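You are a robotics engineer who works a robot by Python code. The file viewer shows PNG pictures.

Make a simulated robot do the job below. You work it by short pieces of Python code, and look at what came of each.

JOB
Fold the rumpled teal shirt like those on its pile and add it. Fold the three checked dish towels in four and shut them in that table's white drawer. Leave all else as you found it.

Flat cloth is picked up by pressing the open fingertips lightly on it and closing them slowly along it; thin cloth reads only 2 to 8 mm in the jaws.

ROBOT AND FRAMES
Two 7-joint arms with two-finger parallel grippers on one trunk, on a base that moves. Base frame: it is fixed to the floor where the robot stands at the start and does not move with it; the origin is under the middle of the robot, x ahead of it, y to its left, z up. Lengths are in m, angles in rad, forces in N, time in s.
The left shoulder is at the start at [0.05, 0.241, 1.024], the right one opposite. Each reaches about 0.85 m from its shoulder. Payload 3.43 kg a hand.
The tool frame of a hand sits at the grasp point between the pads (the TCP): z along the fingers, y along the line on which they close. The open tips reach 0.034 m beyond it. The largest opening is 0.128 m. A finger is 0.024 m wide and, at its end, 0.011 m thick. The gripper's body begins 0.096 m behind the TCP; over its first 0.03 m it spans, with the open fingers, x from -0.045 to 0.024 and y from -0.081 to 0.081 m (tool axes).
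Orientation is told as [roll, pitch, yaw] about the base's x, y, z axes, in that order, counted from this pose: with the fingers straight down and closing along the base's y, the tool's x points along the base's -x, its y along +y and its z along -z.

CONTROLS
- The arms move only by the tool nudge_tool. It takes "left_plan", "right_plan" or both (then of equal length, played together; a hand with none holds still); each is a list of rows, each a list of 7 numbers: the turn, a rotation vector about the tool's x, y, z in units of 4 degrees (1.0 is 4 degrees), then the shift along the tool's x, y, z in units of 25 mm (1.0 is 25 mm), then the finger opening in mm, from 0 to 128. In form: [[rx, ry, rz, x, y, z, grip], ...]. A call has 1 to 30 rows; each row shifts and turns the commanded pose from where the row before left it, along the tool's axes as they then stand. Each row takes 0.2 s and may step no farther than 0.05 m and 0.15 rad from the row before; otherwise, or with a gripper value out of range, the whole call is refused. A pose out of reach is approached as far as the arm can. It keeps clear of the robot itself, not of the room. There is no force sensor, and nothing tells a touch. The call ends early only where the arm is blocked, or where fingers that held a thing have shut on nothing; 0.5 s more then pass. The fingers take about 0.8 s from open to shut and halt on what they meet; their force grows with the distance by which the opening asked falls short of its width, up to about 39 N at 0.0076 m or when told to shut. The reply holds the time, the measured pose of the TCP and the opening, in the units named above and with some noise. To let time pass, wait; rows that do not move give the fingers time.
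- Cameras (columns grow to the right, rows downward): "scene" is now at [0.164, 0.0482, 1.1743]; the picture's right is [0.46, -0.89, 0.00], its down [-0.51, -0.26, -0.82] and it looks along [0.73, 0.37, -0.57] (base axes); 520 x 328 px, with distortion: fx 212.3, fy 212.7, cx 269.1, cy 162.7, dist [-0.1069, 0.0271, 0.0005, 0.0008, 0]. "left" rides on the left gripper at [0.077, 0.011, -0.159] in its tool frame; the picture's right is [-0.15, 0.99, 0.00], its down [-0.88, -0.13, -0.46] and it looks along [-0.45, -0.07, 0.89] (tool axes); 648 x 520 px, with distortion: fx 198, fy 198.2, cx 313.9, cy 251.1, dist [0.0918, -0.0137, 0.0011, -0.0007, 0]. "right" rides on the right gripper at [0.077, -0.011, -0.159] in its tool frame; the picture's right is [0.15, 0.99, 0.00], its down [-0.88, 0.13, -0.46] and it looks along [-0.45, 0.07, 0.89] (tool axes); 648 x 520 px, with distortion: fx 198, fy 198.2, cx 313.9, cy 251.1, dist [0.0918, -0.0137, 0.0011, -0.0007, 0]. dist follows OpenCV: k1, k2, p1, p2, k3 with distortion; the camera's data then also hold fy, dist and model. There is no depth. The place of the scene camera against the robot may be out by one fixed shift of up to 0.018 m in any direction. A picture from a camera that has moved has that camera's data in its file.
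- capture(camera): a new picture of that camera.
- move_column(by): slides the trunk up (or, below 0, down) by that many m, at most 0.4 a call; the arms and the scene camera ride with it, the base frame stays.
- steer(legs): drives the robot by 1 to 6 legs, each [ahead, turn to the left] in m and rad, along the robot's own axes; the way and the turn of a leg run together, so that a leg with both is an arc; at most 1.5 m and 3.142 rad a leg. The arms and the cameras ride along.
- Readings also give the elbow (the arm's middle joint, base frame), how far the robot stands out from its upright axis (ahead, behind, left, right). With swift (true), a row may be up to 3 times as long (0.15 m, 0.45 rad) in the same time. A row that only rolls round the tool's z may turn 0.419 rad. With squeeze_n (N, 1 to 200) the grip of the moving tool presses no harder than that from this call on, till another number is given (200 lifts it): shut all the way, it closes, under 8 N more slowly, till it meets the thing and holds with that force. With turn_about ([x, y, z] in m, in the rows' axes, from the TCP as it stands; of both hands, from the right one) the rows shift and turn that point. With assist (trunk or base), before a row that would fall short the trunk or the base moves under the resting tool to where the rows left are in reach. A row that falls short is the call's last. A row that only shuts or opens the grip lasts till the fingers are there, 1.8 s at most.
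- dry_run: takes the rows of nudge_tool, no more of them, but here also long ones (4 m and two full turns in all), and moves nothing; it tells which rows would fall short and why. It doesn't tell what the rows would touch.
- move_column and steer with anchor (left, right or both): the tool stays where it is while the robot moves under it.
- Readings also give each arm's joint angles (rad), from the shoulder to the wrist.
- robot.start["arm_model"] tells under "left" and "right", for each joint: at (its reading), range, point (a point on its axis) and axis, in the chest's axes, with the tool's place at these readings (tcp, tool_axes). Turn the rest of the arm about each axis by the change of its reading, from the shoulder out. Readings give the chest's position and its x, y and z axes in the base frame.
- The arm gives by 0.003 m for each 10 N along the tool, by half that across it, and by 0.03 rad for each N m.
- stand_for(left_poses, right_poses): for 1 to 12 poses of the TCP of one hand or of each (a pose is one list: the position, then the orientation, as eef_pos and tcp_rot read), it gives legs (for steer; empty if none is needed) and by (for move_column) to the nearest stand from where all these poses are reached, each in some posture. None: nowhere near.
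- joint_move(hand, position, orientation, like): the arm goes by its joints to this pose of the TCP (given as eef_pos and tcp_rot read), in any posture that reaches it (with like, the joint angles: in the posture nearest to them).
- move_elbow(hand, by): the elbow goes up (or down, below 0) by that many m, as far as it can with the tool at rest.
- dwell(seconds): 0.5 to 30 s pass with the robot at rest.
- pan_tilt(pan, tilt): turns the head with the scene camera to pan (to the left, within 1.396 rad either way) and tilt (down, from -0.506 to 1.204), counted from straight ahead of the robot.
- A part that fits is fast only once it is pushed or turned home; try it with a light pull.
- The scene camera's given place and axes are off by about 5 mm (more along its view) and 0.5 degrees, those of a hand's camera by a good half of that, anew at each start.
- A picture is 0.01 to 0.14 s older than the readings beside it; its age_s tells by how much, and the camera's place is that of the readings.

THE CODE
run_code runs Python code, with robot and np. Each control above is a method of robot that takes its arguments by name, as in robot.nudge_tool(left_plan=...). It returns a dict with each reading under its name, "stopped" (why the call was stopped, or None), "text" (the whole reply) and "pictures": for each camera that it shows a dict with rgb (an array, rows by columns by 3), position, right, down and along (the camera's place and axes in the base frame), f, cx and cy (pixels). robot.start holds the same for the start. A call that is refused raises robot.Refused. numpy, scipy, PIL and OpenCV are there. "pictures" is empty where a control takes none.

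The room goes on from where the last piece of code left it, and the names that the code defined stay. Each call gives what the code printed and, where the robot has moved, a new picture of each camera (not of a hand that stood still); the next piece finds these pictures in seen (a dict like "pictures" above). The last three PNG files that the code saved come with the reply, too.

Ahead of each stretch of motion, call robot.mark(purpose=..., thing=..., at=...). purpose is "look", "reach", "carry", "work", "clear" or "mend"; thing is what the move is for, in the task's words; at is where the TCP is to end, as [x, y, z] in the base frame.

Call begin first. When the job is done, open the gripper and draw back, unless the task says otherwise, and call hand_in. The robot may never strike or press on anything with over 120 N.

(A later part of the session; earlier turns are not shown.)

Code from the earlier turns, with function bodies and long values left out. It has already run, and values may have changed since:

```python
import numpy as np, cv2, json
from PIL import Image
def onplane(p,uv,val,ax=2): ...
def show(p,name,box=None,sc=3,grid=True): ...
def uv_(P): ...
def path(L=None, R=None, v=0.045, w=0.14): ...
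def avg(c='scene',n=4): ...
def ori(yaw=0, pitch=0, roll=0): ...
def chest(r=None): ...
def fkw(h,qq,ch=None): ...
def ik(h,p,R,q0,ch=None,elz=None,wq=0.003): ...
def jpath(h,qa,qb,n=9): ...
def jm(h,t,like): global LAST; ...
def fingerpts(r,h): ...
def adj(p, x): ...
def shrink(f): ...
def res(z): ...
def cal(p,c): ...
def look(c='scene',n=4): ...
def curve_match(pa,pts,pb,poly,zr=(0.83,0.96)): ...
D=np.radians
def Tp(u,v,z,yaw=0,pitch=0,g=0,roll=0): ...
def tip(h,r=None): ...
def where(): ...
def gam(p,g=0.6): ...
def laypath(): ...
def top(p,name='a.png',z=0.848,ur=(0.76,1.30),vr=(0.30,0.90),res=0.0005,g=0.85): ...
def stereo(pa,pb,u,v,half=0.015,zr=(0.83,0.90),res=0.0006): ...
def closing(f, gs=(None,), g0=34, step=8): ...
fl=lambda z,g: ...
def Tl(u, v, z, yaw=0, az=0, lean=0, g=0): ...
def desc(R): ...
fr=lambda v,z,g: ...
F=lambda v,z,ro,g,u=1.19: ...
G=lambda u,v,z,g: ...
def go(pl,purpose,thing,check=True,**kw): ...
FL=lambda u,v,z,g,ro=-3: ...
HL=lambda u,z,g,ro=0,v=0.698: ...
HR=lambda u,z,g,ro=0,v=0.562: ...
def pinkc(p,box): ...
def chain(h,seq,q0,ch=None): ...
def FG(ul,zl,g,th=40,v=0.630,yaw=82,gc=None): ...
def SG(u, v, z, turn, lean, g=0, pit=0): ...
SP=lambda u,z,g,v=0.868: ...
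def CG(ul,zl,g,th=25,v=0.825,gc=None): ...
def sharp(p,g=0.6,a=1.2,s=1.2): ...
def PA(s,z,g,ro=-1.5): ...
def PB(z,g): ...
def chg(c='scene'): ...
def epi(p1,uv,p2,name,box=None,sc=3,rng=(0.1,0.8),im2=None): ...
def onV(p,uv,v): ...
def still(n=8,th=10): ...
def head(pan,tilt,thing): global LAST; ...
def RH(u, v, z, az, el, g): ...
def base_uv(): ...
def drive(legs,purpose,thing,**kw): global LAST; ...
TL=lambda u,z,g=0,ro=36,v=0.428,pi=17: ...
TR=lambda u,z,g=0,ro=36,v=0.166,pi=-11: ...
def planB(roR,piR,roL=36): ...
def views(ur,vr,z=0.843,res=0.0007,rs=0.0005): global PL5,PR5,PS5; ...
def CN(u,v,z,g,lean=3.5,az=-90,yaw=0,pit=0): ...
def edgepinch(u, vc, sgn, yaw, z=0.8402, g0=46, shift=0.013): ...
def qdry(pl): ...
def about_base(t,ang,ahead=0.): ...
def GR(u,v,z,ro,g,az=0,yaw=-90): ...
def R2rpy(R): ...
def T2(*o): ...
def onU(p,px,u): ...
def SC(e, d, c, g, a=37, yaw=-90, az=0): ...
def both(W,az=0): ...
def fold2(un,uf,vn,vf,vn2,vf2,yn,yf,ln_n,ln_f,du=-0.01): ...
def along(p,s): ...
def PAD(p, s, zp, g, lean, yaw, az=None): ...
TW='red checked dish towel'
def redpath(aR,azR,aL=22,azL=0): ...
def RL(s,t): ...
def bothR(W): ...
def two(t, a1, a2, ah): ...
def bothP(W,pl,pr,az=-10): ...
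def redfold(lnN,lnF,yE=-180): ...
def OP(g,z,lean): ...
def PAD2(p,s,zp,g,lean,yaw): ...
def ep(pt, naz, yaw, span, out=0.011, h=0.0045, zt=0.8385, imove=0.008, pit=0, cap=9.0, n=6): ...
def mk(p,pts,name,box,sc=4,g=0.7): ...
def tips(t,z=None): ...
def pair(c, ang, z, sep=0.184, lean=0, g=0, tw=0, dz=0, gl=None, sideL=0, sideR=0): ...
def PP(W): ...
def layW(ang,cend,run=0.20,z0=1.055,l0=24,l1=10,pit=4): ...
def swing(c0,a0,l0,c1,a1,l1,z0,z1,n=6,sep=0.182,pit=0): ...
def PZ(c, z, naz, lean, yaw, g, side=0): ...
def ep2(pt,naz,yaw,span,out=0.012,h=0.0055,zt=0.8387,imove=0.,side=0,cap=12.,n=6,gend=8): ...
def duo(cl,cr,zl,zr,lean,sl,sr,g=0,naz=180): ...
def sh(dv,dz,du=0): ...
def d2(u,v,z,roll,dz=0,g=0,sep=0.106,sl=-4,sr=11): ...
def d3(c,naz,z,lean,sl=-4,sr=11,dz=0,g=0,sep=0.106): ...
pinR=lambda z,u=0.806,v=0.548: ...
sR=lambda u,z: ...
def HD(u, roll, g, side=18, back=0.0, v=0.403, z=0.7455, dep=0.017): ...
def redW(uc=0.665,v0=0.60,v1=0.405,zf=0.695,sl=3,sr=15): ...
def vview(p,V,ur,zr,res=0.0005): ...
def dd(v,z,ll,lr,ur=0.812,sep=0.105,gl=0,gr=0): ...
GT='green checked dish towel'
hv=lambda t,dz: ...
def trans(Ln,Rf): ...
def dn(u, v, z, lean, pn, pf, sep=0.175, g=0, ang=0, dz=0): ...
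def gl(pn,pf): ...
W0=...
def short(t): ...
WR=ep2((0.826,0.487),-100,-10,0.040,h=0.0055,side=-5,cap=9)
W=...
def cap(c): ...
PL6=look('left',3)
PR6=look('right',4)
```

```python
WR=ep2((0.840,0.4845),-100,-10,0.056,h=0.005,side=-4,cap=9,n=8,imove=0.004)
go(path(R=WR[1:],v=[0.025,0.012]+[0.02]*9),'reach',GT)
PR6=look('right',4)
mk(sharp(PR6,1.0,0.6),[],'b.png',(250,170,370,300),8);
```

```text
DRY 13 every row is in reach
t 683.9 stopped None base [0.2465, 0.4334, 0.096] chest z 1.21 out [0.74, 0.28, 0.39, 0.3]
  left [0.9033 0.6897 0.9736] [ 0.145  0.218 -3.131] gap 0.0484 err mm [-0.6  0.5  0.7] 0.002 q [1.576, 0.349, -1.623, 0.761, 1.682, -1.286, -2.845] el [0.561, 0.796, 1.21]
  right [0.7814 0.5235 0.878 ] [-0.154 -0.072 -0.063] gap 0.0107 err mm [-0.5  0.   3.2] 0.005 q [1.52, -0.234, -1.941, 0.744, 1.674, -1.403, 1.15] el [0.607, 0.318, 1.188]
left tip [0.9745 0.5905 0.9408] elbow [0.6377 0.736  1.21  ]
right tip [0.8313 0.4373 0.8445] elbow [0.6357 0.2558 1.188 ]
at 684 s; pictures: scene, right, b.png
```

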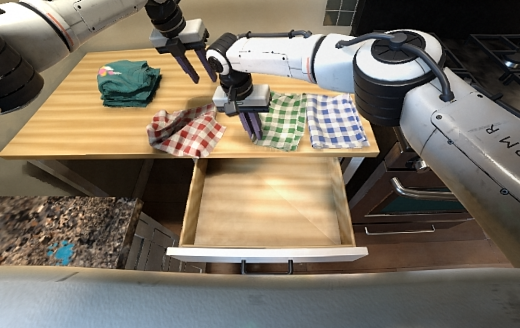

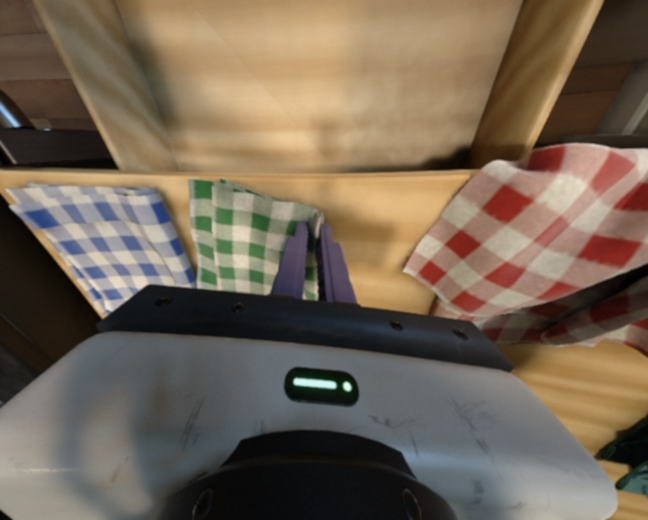

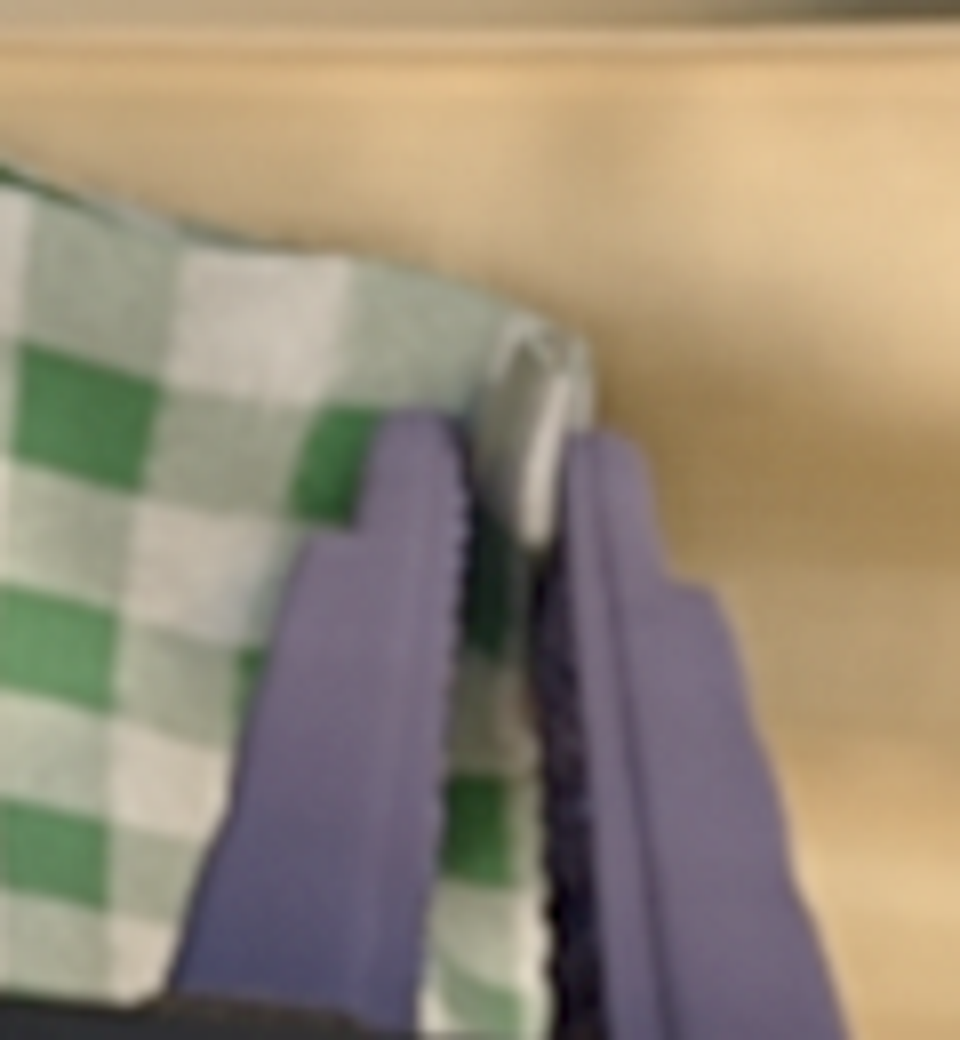

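```python
PL6=look('left',3)
top(PL6,'a.png',0.85,(0.90,1.08),(0.32,0.52),0.0003,0.7)
for sl,hh,cp,rl,rp in ((-18,0.006,12,0,-8),(-18,0.006,12,-6,-8),(-18,0.006,12,0,-14),(-20,0.008,14,0,-12),(-20,0.008,14,-8,-12)):
    WL=ep2((0.997,0.443),-108,-194,0.036,h=hh,side=sl,cap=cp,out=0.014)
    Rt=PZ((0.8313,0.4373),0.852,-100,rl,-10,0,rp)
    print(sl,hh,cp,rl,rp,short(qdry(path(L=[hv(WL[0],0.01),WL[2],WL[2],WL[-1],WL[-1]],R=[Rt]+[None]*4,v=0.05))))
```

```text
-18 0.006 12 0 -8 [('left hand', '6', 'joint 7 at its end (1 is at the shoulder)', '0.012 m')]
-18 0.006 12 -6 -8 [('left hand', '6', 'joint 7 at its end (1 is at the shoulder)', '0.012 m')]
-18 0.006 12 0 -14 [('left hand', '6', 'joint 7 at its end (1 is at the shoulder)', '0.012 m')]
-20 0.008 14 0 -12 OK
-20 0.008 14 -8 -12 OK
at 684 s; pictures: scene, a.png
```

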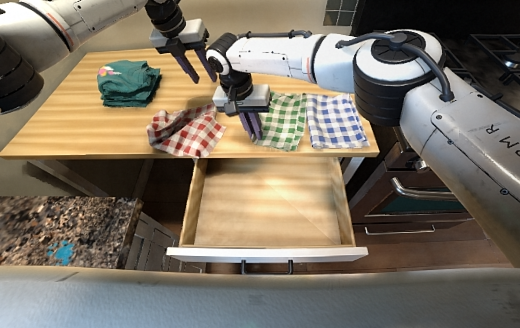

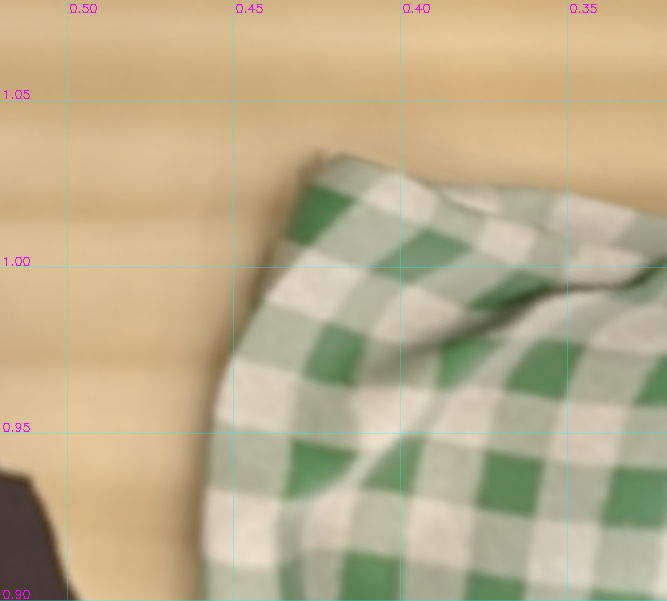

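```python
WL=ep2((0.999,0.4405),-108,-193,0.043,h=0.0085,side=-20,cap=15,out=0.013,n=7)
Rt=PZ((0.8313,0.4373),0.852,-100,0,-10,0,-12)
pl=path(L=[hv(WL[0],0.005)]+WL[1:],R=[Rt]+[None]*(len(WL)-1),v=[0.035,0.025,0.012]+[0.02]*(len(WL)-3))
go(pl,'reach',GT)
PL6=look('left',3);PR6=look('right',3)
a=mk(PL6,[],None,(250,160,400,290),6);b=mk(PR6,[],None,(230,160,380,290),6)
Image.fromarray(np.hstack([a,b])).save('b.png')
```

```text
DRY 17 every row is in reach
t 687.8 stopped None base [0.2465, 0.4334, 0.096] chest z 1.2106 out [0.74, 0.28, 0.3, 0.3]
  left [0.9318 0.5094 0.8797] [0.281 0.318 3.107] gap 0.0081 err mm [-0.1  0.   3.4] 0.007 q [1.354, -0.152, -1.422, 0.232, 1.571, -1.04, -3.011] el [0.575, 0.643, 1.149]
  right [0.7756 0.5183 0.8855] [-0.007 -0.206 -0.077] gap 0.0104 err mm [-0.8 -0.3  0.2] 0.009 q [1.623, -0.037, -1.986, 1.183, 1.569, -1.176, 1.428] el [0.626, 0.26, 1.219]
left tip [0.9869 0.4031 0.8487] elbow [0.6363 0.5824 1.149 ]
right tip [0.8303 0.4368 0.8522] elbow [0.6488 0.1962 1.219 ]
at 688 s; pictures: scene, right, left, b.png
```

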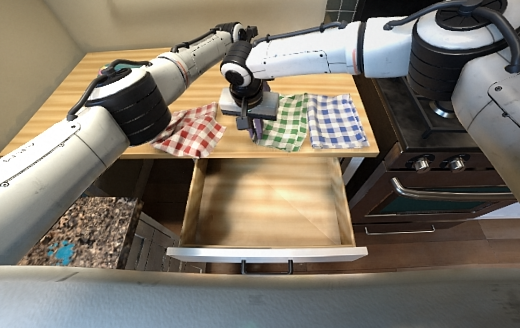

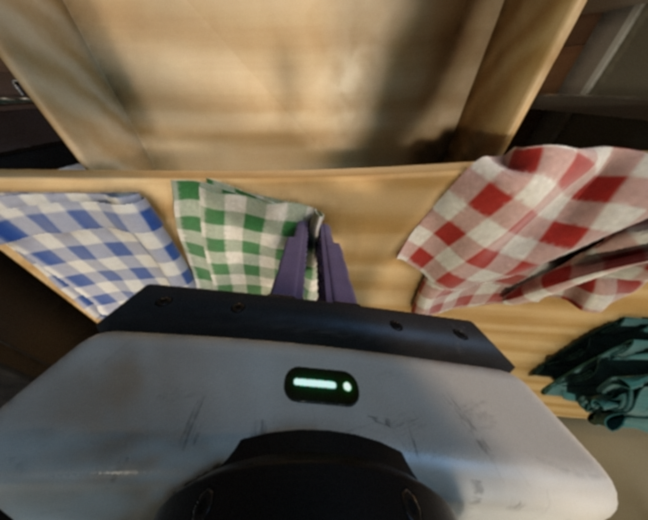

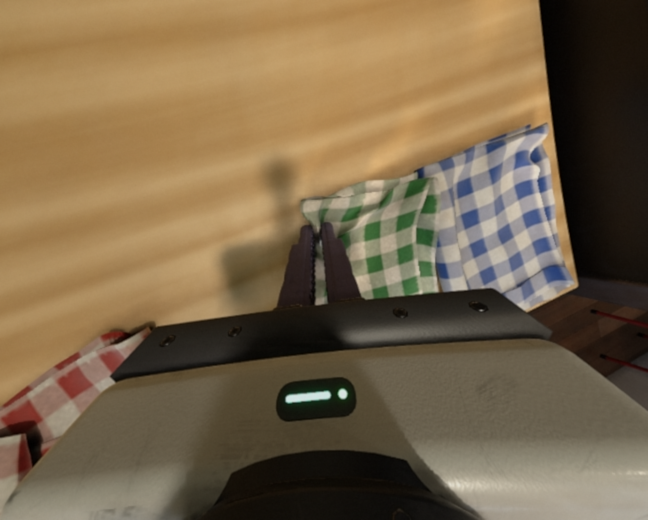

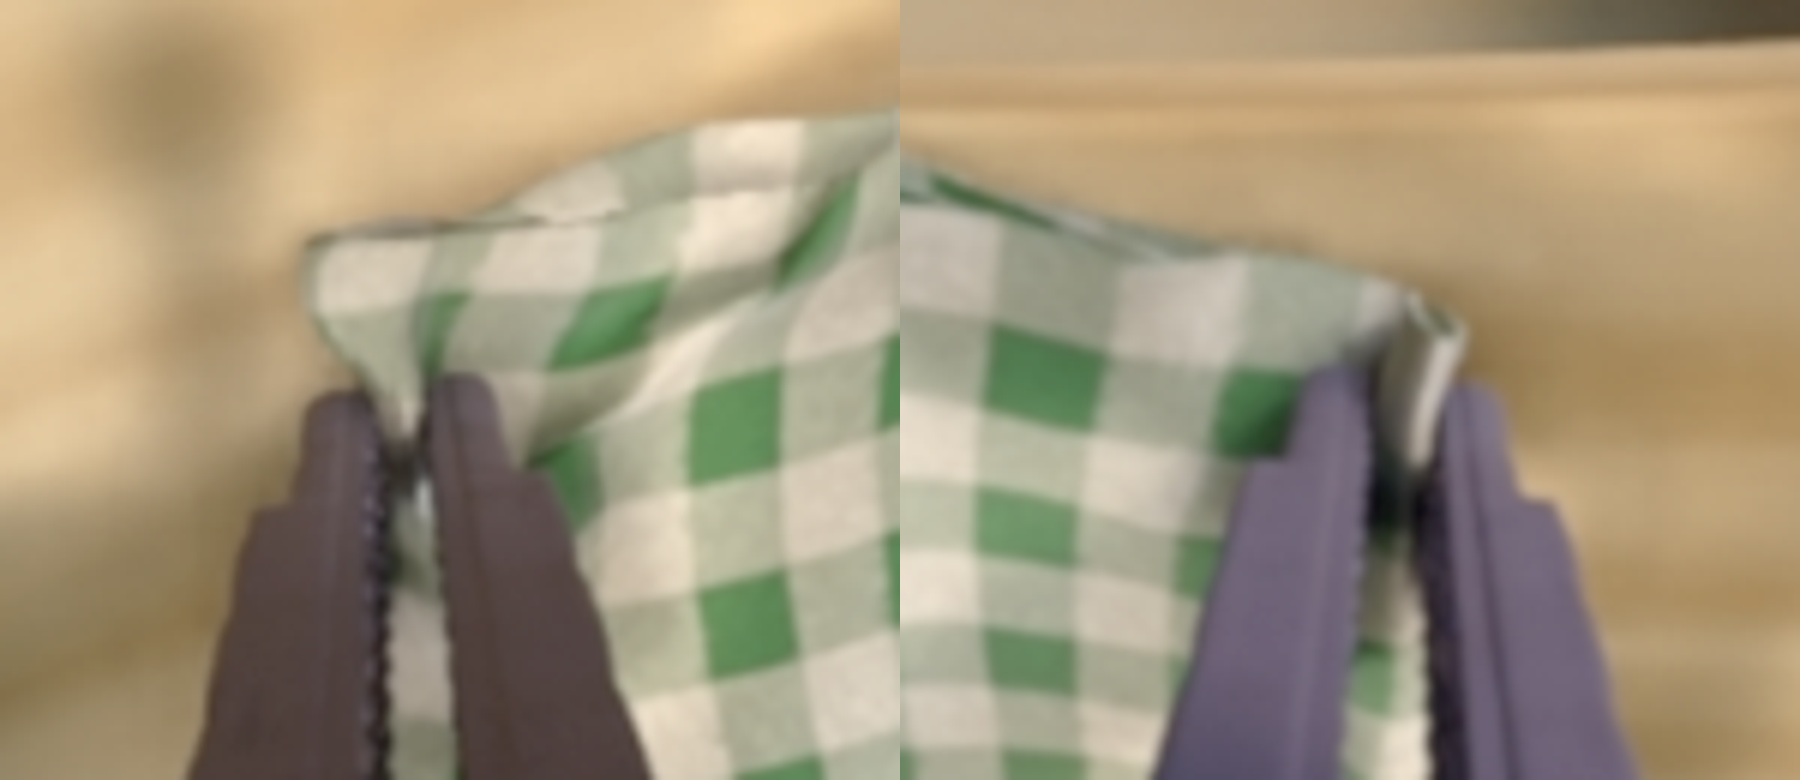

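```python
def df(u,v,z,lean,pn,pf,ang=0,sep=0.159,g=0,leanf=None,yawf=None,dz=0):
    # right near at (u,v), left far; cloth trails toward -v
    e=np.array([np.cos(D(ang)),np.sin(D(ang))]);c=np.array((u,v))
    return [PZ(c+e*sep,z+dz,ang-90,lean if leanf is None else leanf,(ang-180) if yawf is None else yawf,g,-pf),PZ(c,z,ang-90,lean,ang,g,-pn)]
W=[df(0.829,0.437,0.864,0,12,20,-11.7,leanf=14),df(0.818,0.44,0.92,2,12,19,-9,leanf=12)]
go(path(**PP(W),v=[0.01,0.028]),'carry',GT)
PS6=look('scene',4);PL6=look('left',3);PR6=look('right',3)
a=mk(PL6,[],None,(270,150,450,300),5);b=mk(PR6,[],None,(180,150,360,300),5)
Image.fromarray(np.hstack([a,b])).save('b.png');show(gam(PS6,0.8),'s.png',(220,70,340,170),8)
```

```text
DRY 5 every row is in reach
t 689.6 stopped None base [0.2465, 0.4334, 0.096] chest z 1.2091 out [0.72, 0.28, 0.31, 0.3]
  left [0.9183 0.5179 0.9521] [ 0.222  0.323 -3.128] gap 0.0038 err mm [0.2 0.2 0.7] 0.002 q [1.468, 0.07, -1.482, 0.737, 1.457, -1.162, -2.604] el [0.581, 0.712, 1.179]
  right [0.7621 0.5203 0.9532] [-0.037 -0.209 -0.052] gap 0.0046 err mm [-0.9 -0.7 -0. ] 0.003 q [1.759, -0.021, -1.925, 1.272, 1.646, -1.293, 1.433] el [0.622, 0.255, 1.26]
left tip [0.9753 0.4153 0.9206] elbow [0.6492 0.6504 1.179 ]
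right tip [0.817  0.4393 0.92  ] elbow [0.6444 0.1916 1.26  ]
at 690 s; pictures: scene, right, left, b.png, s.png
```

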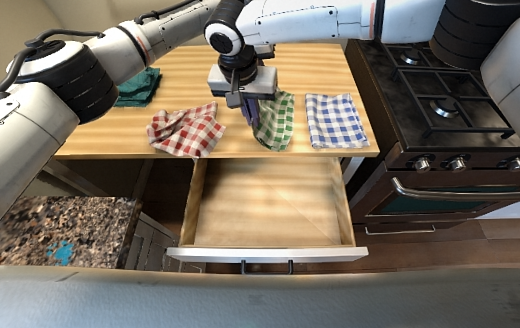

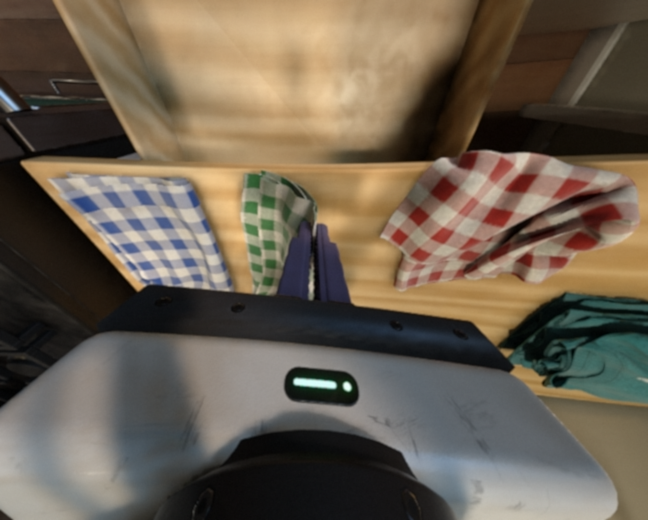

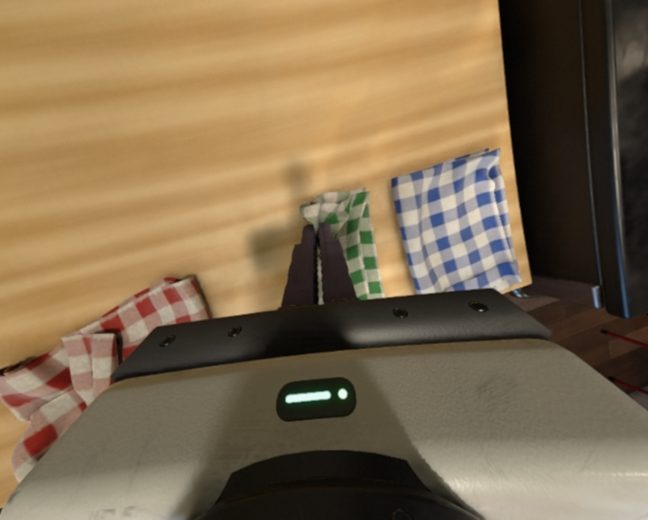

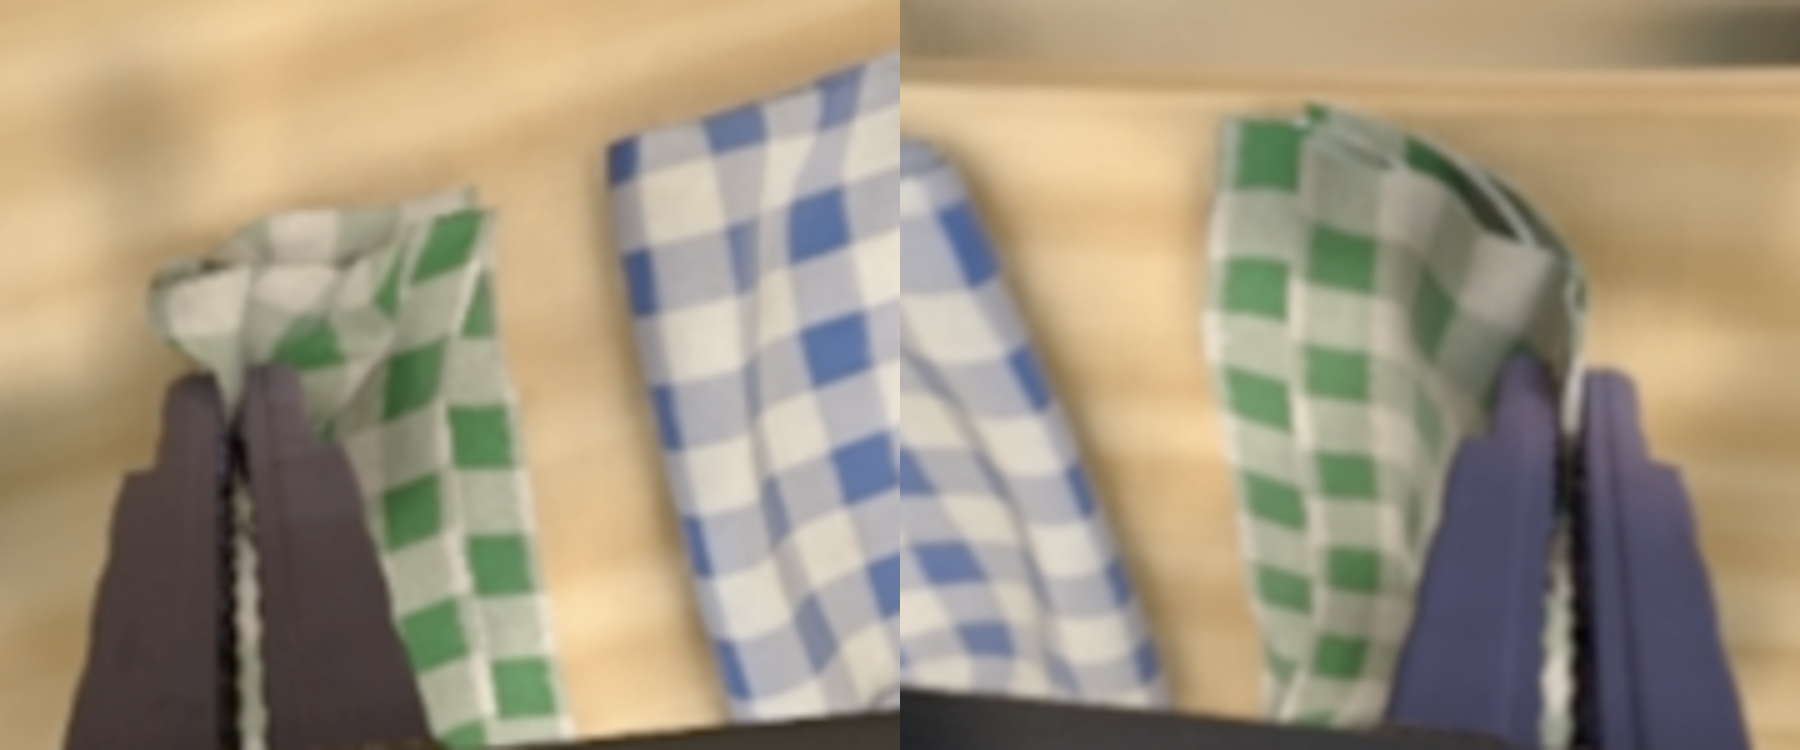

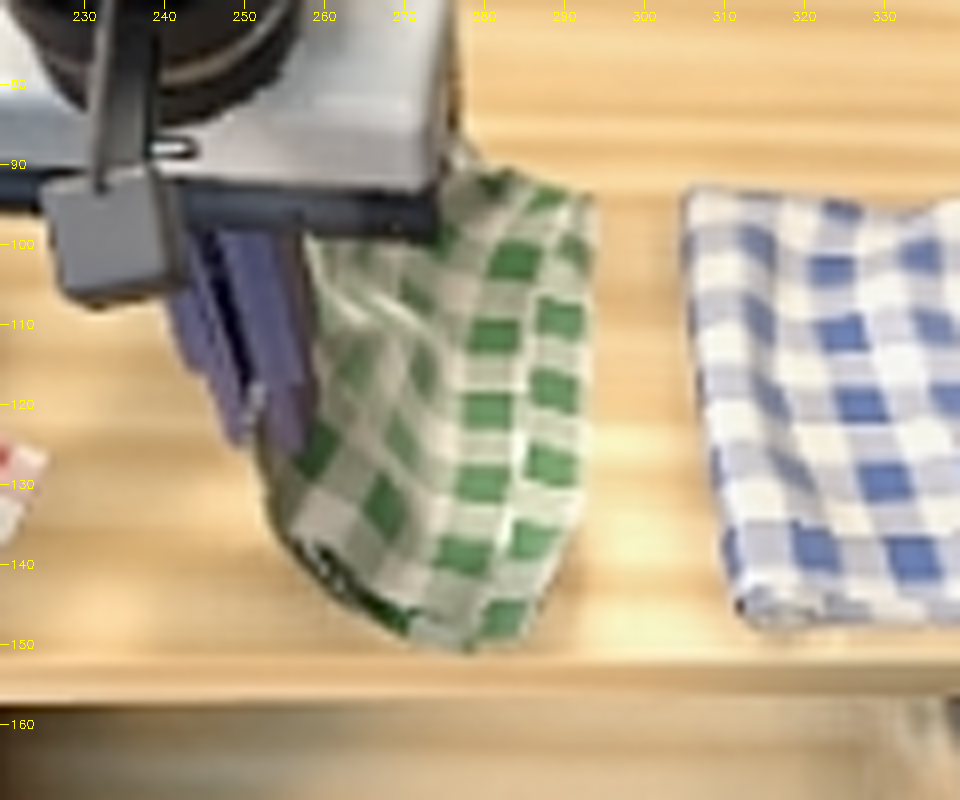

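```python
def greenW(v0,ln=(24,26,28),lf=(26,28,32),ang=(10,8,3)):
    return [df(0.775,0.42,1.0,8,10,16,-2,leanf=14),df(0.65,0.34,1.0,16,6,12,8,leanf=20),df(0.572,v0+0.025,0.975,20,2,8,ang[0],leanf=24),
            df(0.584,v0+0.008,0.90,ln[0],2,8,ang[0],leanf=lf[0]),df(0.585,v0,0.845,ln[0],2,8,ang[1],leanf=lf[0]),
            df(0.586,v0+0.045,0.795,ln[1],3,9,ang[1]-2,leanf=lf[1]),df(0.587,v0+0.105,0.738,ln[2],3,10,ang[2],leanf=lf[2]),df(0.587,v0+0.135,0.712,ln[2],3,10,ang[2],leanf=lf[2])]
for v0 in (0.215,0.24,0.28,0.42):
    print(v0,short(qdry(path(**PP(greenW(v0)),v=0.1,w=0.3))))
```

```text
0.215 OK
0.24 OK
0.28 [('right hand', '9', "the arm would meet the robot's body", '0.005 m')]
0.42 [('right hand', '8, 9, 10', "the arm would meet the robot's body", '0.044 m')]
at 690 s; pictures: scene
```

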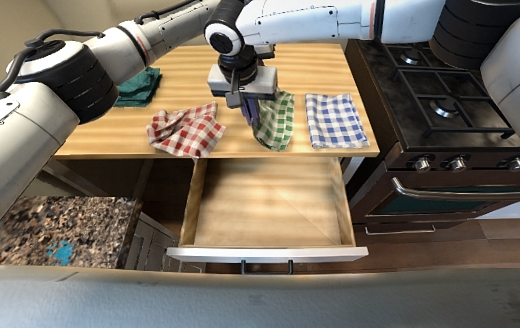

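```python
v0=0.235
W=[df(0.775,0.42,1.0,8,10,16,-2,leanf=14),df(0.65,0.345,1.0,16,6,12,8,leanf=20),df(0.572,v0+0.045,0.975,20,2,8,10,leanf=24),df(0.584,v0+0.025,0.90,24,2,8,9,leanf=26),df(0.585,v0+0.003,0.865,24,2,8,7,leanf=26)]
go(path(**PP(W),v=[0.035,0.038,0.032,0.026,0.02]),'carry',GT)
PS6=look('scene',4);PL6=look('left',3);PR6=look('right',3)
show(gam(PS6,0.8),'s.png',(240,130,380,270),7)
show(gam(PL6,0.7),'l.png',(200,60,560,330),3);show(gam(PR6,0.7),'r.png',(100,60,460,330),3)
```

```text
DRY 18 every row is in reach
t 693.6 stopped None base [0.2465, 0.4334, 0.096] chest z 1.2107 out [0.51, 0.28, 0.31, 0.37]
  left [0.7048 0.3434 0.8964] [ 0.457  0.124 -2.857] gap 0.0038 err mm [-0.7 -0.2  1.1] 0.002 q [1.333, 0.113, -1.63, 1.564, 1.162, -1.042, -1.463] el [0.572, 0.725, 1.137]
  right [0.5537 0.308  0.8962] [-0.419 -0.031  0.239] gap 0.0046 err mm [-0.4 -0.4  0.2] 0.003 q [1.829, 0.25, -2.176, 2.241, 1.503, -1.408, 1.794] el [0.623, 0.169, 1.277]
left tip [0.742  0.2573 0.8661] elbow [0.6415 0.6643 1.137 ]
right tip [0.5846 0.2376 0.8652] elbow [0.6368 0.106  1.277 ]
at 694 s; pictures: scene, right, left, s.png, l.png, r.png
```

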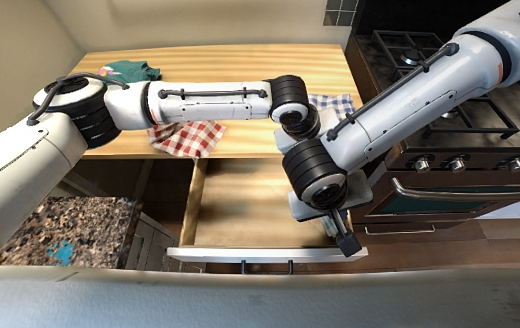

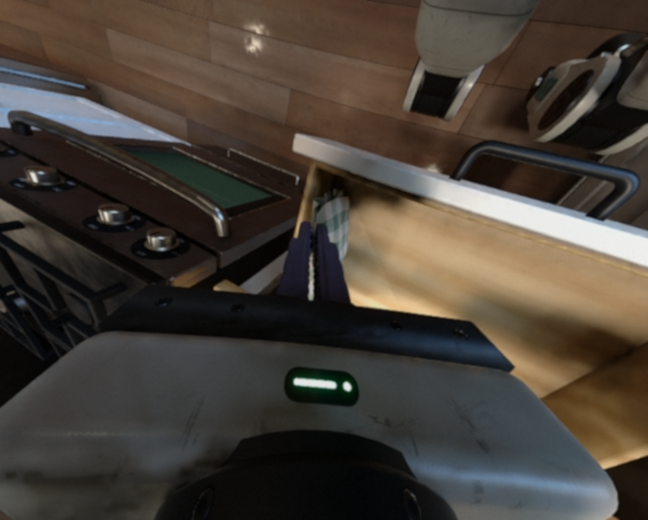

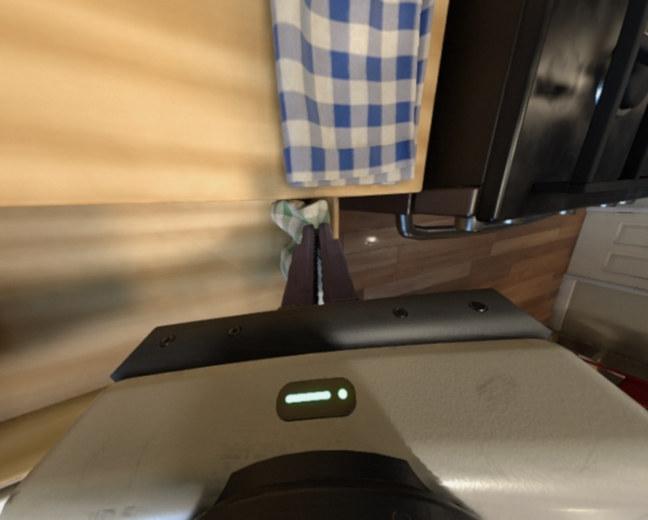

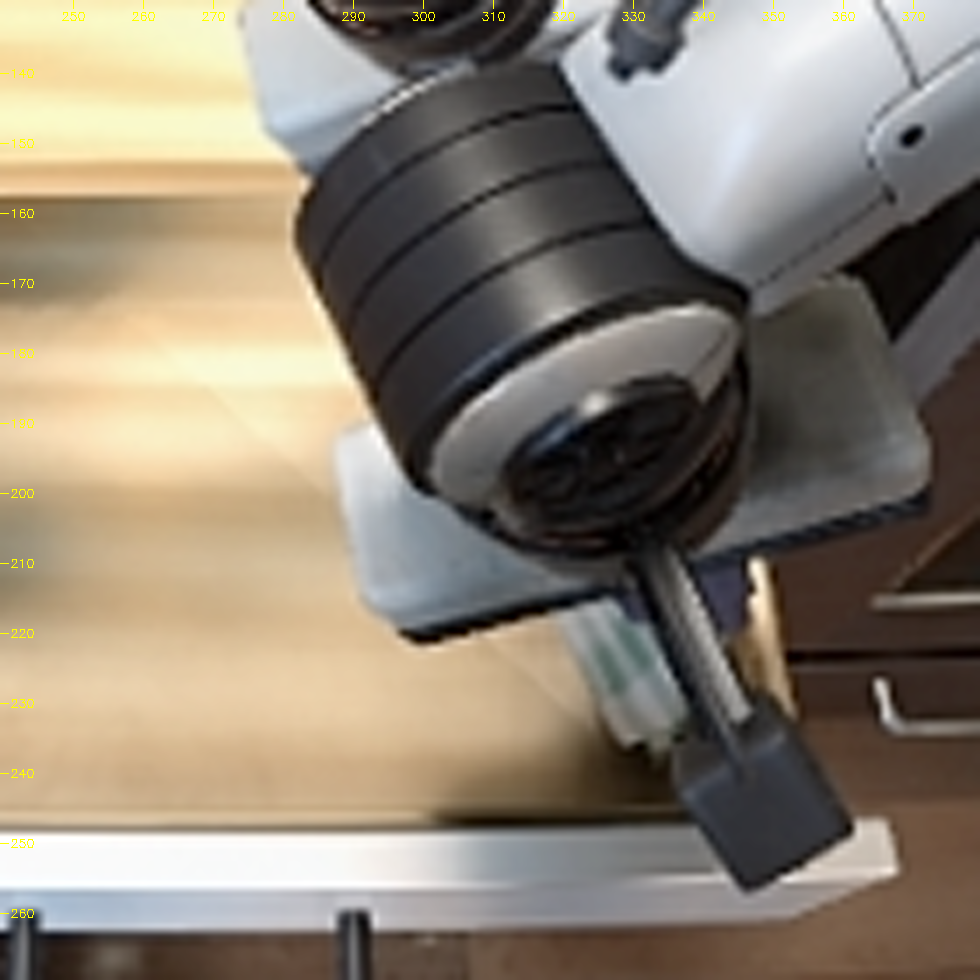

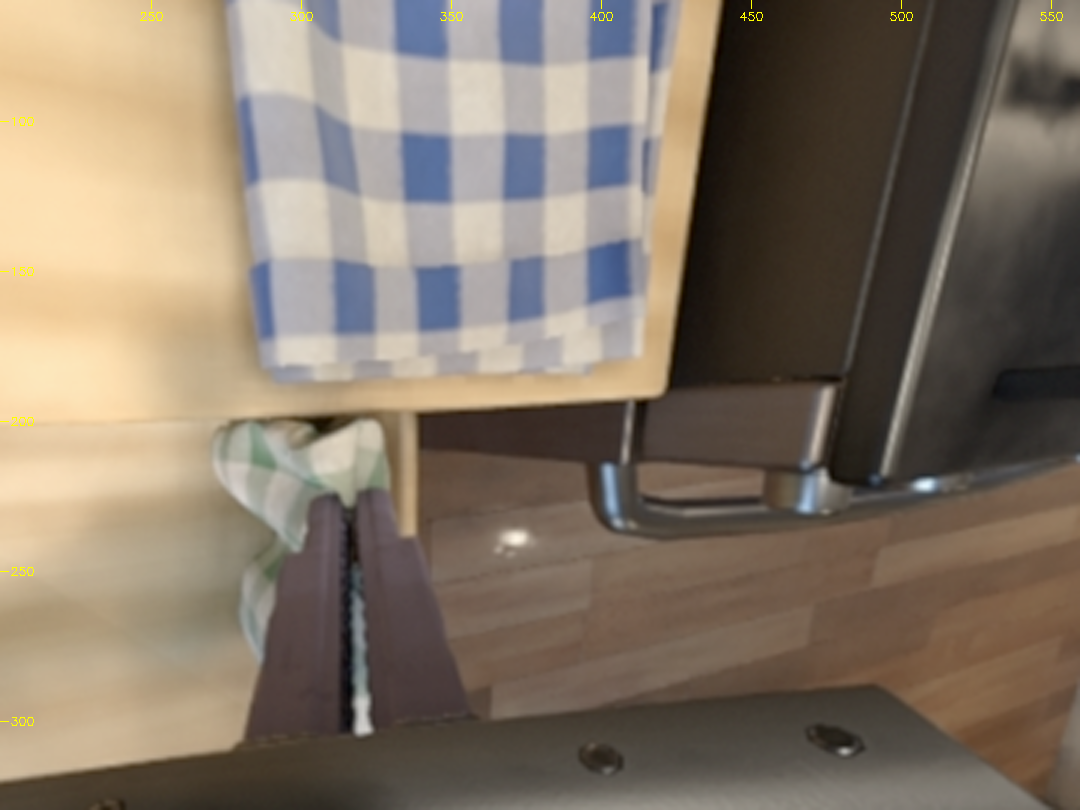

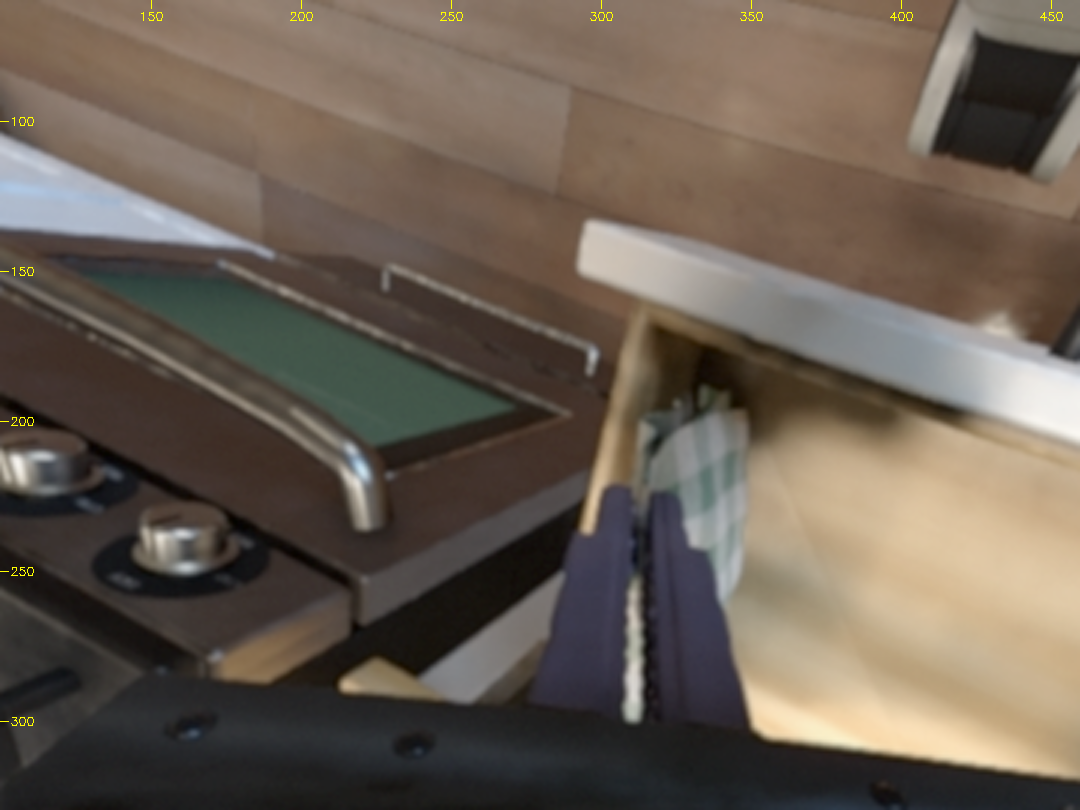

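```python
def onV(p,px,V):
    A=uv_(onplane(p,px,0.7))[0];C=uv_(p['position'])[0];return (C+(A-C)*(V-C[1])/(A[1]-C[1])).round(4)
show(gam(PR6,0.7),'r.png',(500,300,648,480),5)
for V in (0.618,0.622,0.626):
    print(V,'right cam',onV(PR6,(545,400),V),onV(PR6,(640,348),V),'scene',onV(PS6,(194,243),V),onV(PS6,(204,180),V))
T2((PS6,(333.5,239)),(PR6,(333,188)))
T2((PS6,(328,236)),(PR6,(348,196)))
T2((PS6,(366,246.5)),(PR6,(292.5,150.5)))
```

```text
0.618 right cam [0.7577 0.618  0.7125] [0.6242 0.618  0.7097] scene [0.549  0.618  0.7115] [0.7494 0.618  0.7152]
0.622 right cam [0.7609 0.622  0.7085] [0.6258 0.622  0.7056] scene [0.5512 0.622  0.7003] [0.7552 0.622  0.7041]
0.626 right cam [0.7642 0.626  0.7044] [0.6274 0.626  0.7015] scene [0.5533 0.626  0.6891] [0.761  0.626  0.6929]
[0.5041 0.2898 0.9891] [array([ 6. , -1.6]), array([40.3,  4.6])]
[0.5821 0.222  0.667 ] [array([ 0.2, -1. ]), array([ 1.1, -1.5])]
[0.5222 0.173  0.8148] [array([ 0.3, -1.5]), array([ 1.7, -2.8])]
at 694 s; pictures: r.png
```

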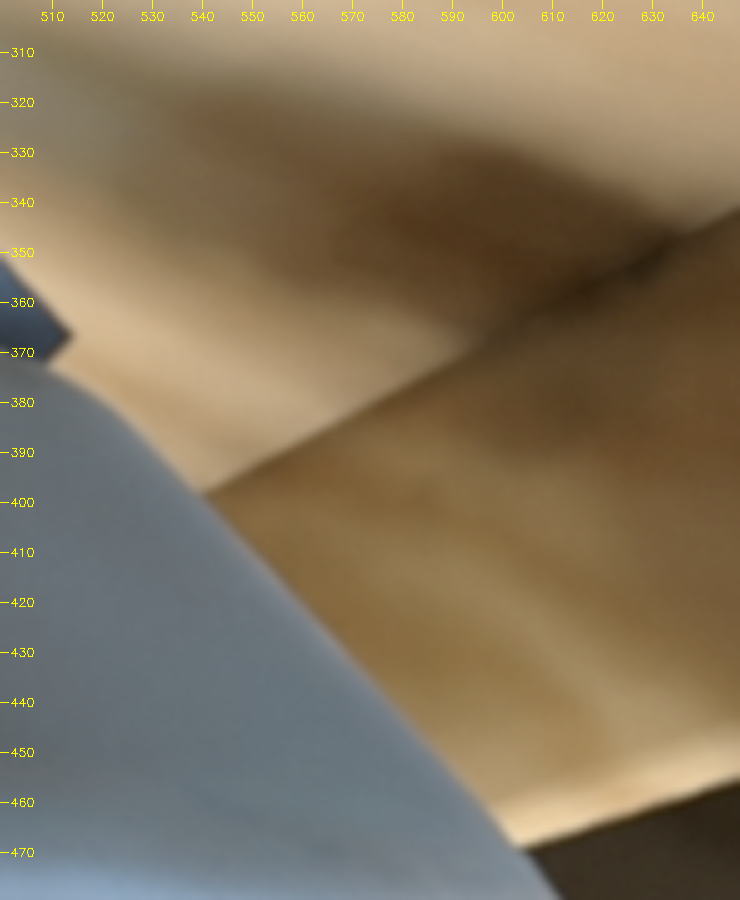

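```python
W=[df(0.585,0.236,0.84,24,2,8,6,leanf=26),df(0.586,0.275,0.805,26,3,9,5,leanf=28),df(0.587,0.335,0.752,28,3,10,3,leanf=31),df(0.587,0.372,0.722,29,3,10,2,leanf=33)]
go(path(**PP(W),v=[0.02,0.024,0.026,0.018]),'carry',GT)
PS6=look('scene',4);PL6=look('left',3);PR6=look('right',3)
show(gam(PL6,0.7),'l.png',(260,140,480,320),5);show(gam(PR6,0.6),'r.png',(170,130,390,310),5)
```

```text
DRY 12 every row is in reach
t 697.4 stopped None base [0.2465, 0.4334, 0.096] chest z 1.2108 out [0.51, 0.28, 0.43, 0.3]
  left [0.6966 0.4667 0.7535] [ 0.593  0.15  -2.906] gap 0.0041 err mm [ 0.4 -0.7  3.4] 0.011 q [1.093, 0.475, -1.796, 1.573, 1.075, -0.546, -1.782] el [0.51, 0.828, 1.076]
  right [0.5429 0.4442 0.7538] [-0.517 -0.047  0.162] gap 0.0041 err mm [-0.1 -0.6  2.1] 0.010 q [1.257, -0.211, -2.135, 1.473, 1.34, -1.583, 1.78] el [0.593, 0.309, 1.108]
left tip [0.7465 0.3766 0.7256] elbow [0.5901 0.7729 1.076 ]
right tip [0.587  0.3711 0.7243] elbow [0.6209 0.2483 1.108 ]
at 697 s; pictures: scene, right, left, l.png, r.png
```

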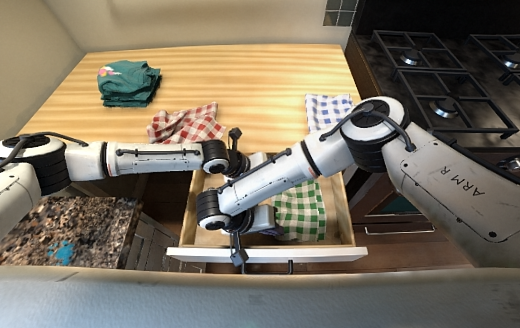

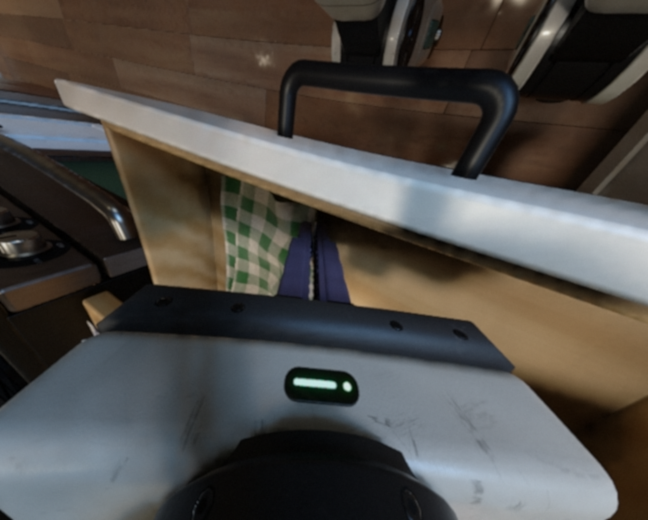

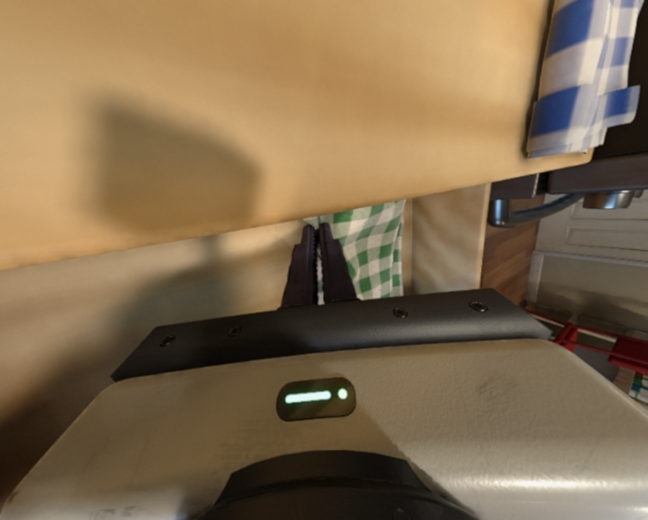

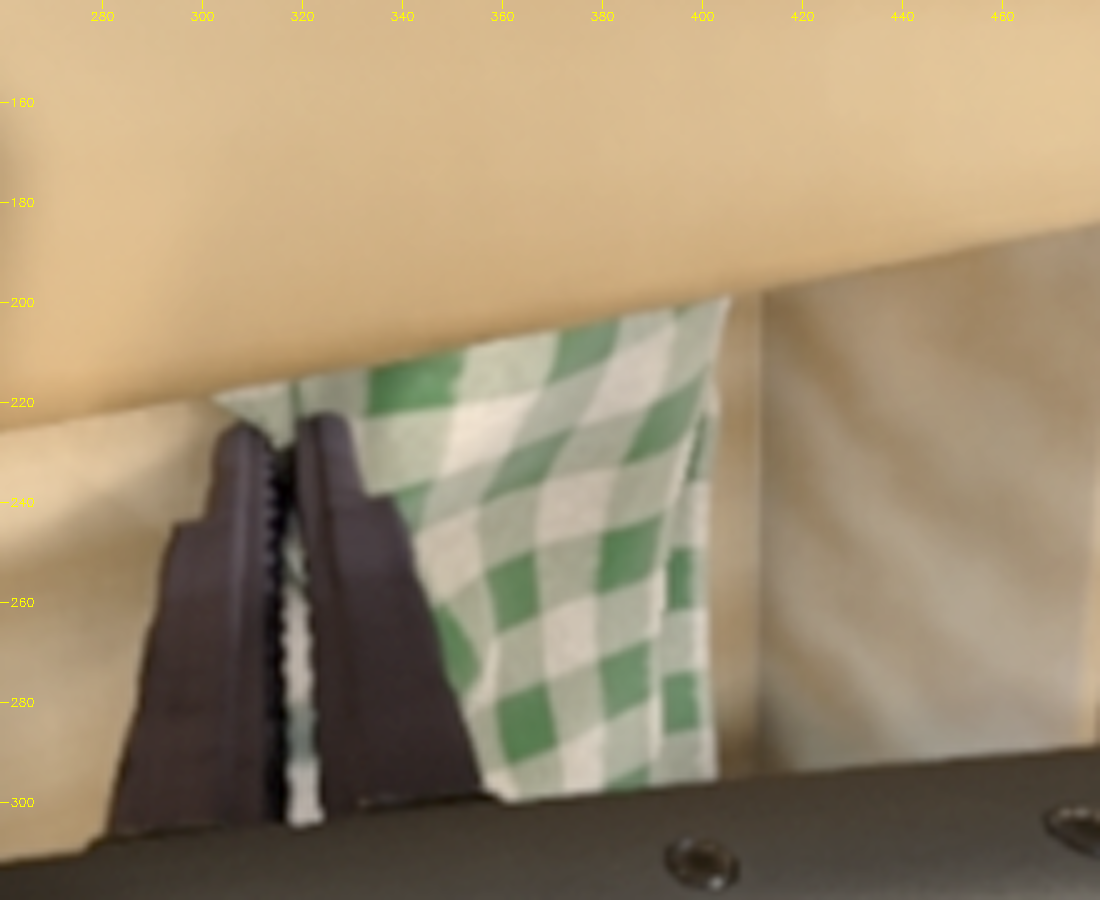

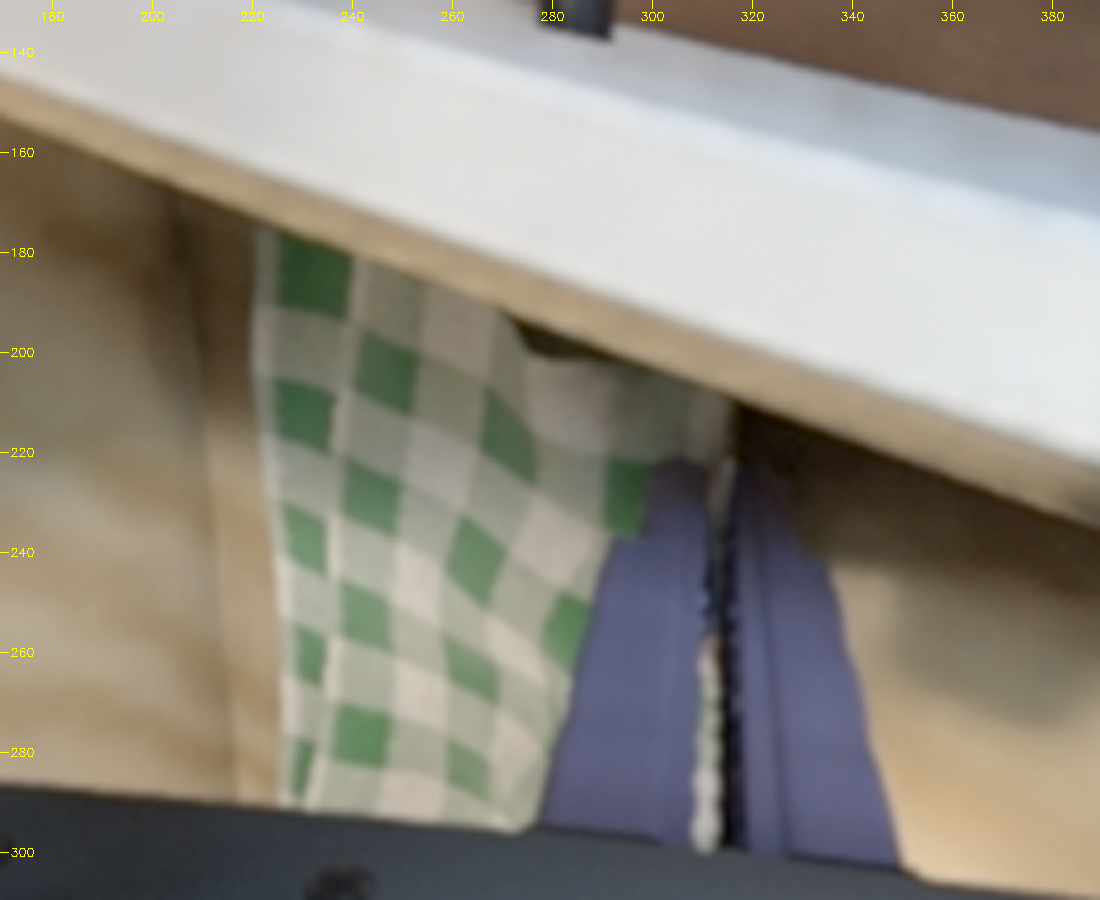

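```python
relG=[df(0.587,0.374,0.735,29,3,10,2,leanf=33,g=28),df(0.587,0.392,0.765,26,3,9,2,leanf=30,g=32),df(0.60,0.385,0.87,14,2,8,4,leanf=18,g=40)]
def lay2(f,v0=0.235): return [f(0.65,0.345,1.0,16,6,12),f(0.572,v0+0.045,0.985,20,2,8),f(0.585,v0,0.86,24,2,8),f(0.587,0.372,0.745,28,3,10)]
# left near / right far
for pn,pf in ((5,16),(8,18),(12,20)):
    WL=ep2((0.822,0.27),-86,4,0.04,h=0.005,side=-pn,cap=9);WR=ep2((0.978,0.283),-88,182,0.04,h=0.006,side=-pf,cap=12)
    A=relG+[[PZ((0.74,0.44),0.91,-90,8,-130,44,-8),PZ((0.74,0.27),0.91,-90,2,50,44,-8)],[PZ((0.78,0.36),0.91,-90,8,-70,48,-8),PZ((0.87,0.23),0.91,-90,2,115,48,-12)],[WL[0],WR[0]],[WL[2],WR[2]],[WL[-1],WR[-1]],[WL[-1],WR[-1]]]+lay2(lambda u,v,z,l,a,b:dn(u,v,z,l,a,b,sep=0.157))
    print('LN',pn,pf,short(qdry(path(**PP(A),v=0.3,w=1.3))))
for turn,pn,pf in ((0,20,34),(-0.15,12,24),(-0.25,10,18)):
    WR=ep2((0.822,0.27),-86,4,0.04,h=0.005,side=-pn,cap=9);WL=ep2((0.978,0.283),-88,-178,0.04,h=0.009,side=-pf,cap=16)
    A=relG+[[about_base(x,turn) for x in w] for w in [[WL[0],WR[0]],[WL[2],WR[2]],[WL[-1],WR[-1]],[WL[-1],WR[-1]]]]
    print('LF',turn,pn,pf,short(qdry(path(**PP(A),v=0.5,w=1.3))))
```

```text
LN 5 16 [('left hand', '6, 7, 8', 'the arm would meet the other arm', '0.021 m' | 'right hand', '7, 8', 'the arm would meet the other arm', '0.029 m')]
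LN 8 18 [('left hand', '6, 7, 8', 'the arm would meet the other arm', '0.014 m' | 'right hand', '7, 8', 'the arm would meet the other arm', '0.03 m')]
LN 12 20 [('left hand', '6, 7, 8, 10', 'the arm would meet the other arm', '0.007 m' | 'right hand', '7, 8, 9', 'the arm would meet the other arm', '0.031 m')]
LF 0 20 34 [('left hand', '4, 5, 6, 7', "the arm would meet the robot's body", '0.021 m')]
LF -0.15 12 24 OK
LF -0.25 10 18 OK
at 697 s; pictures: scene
```

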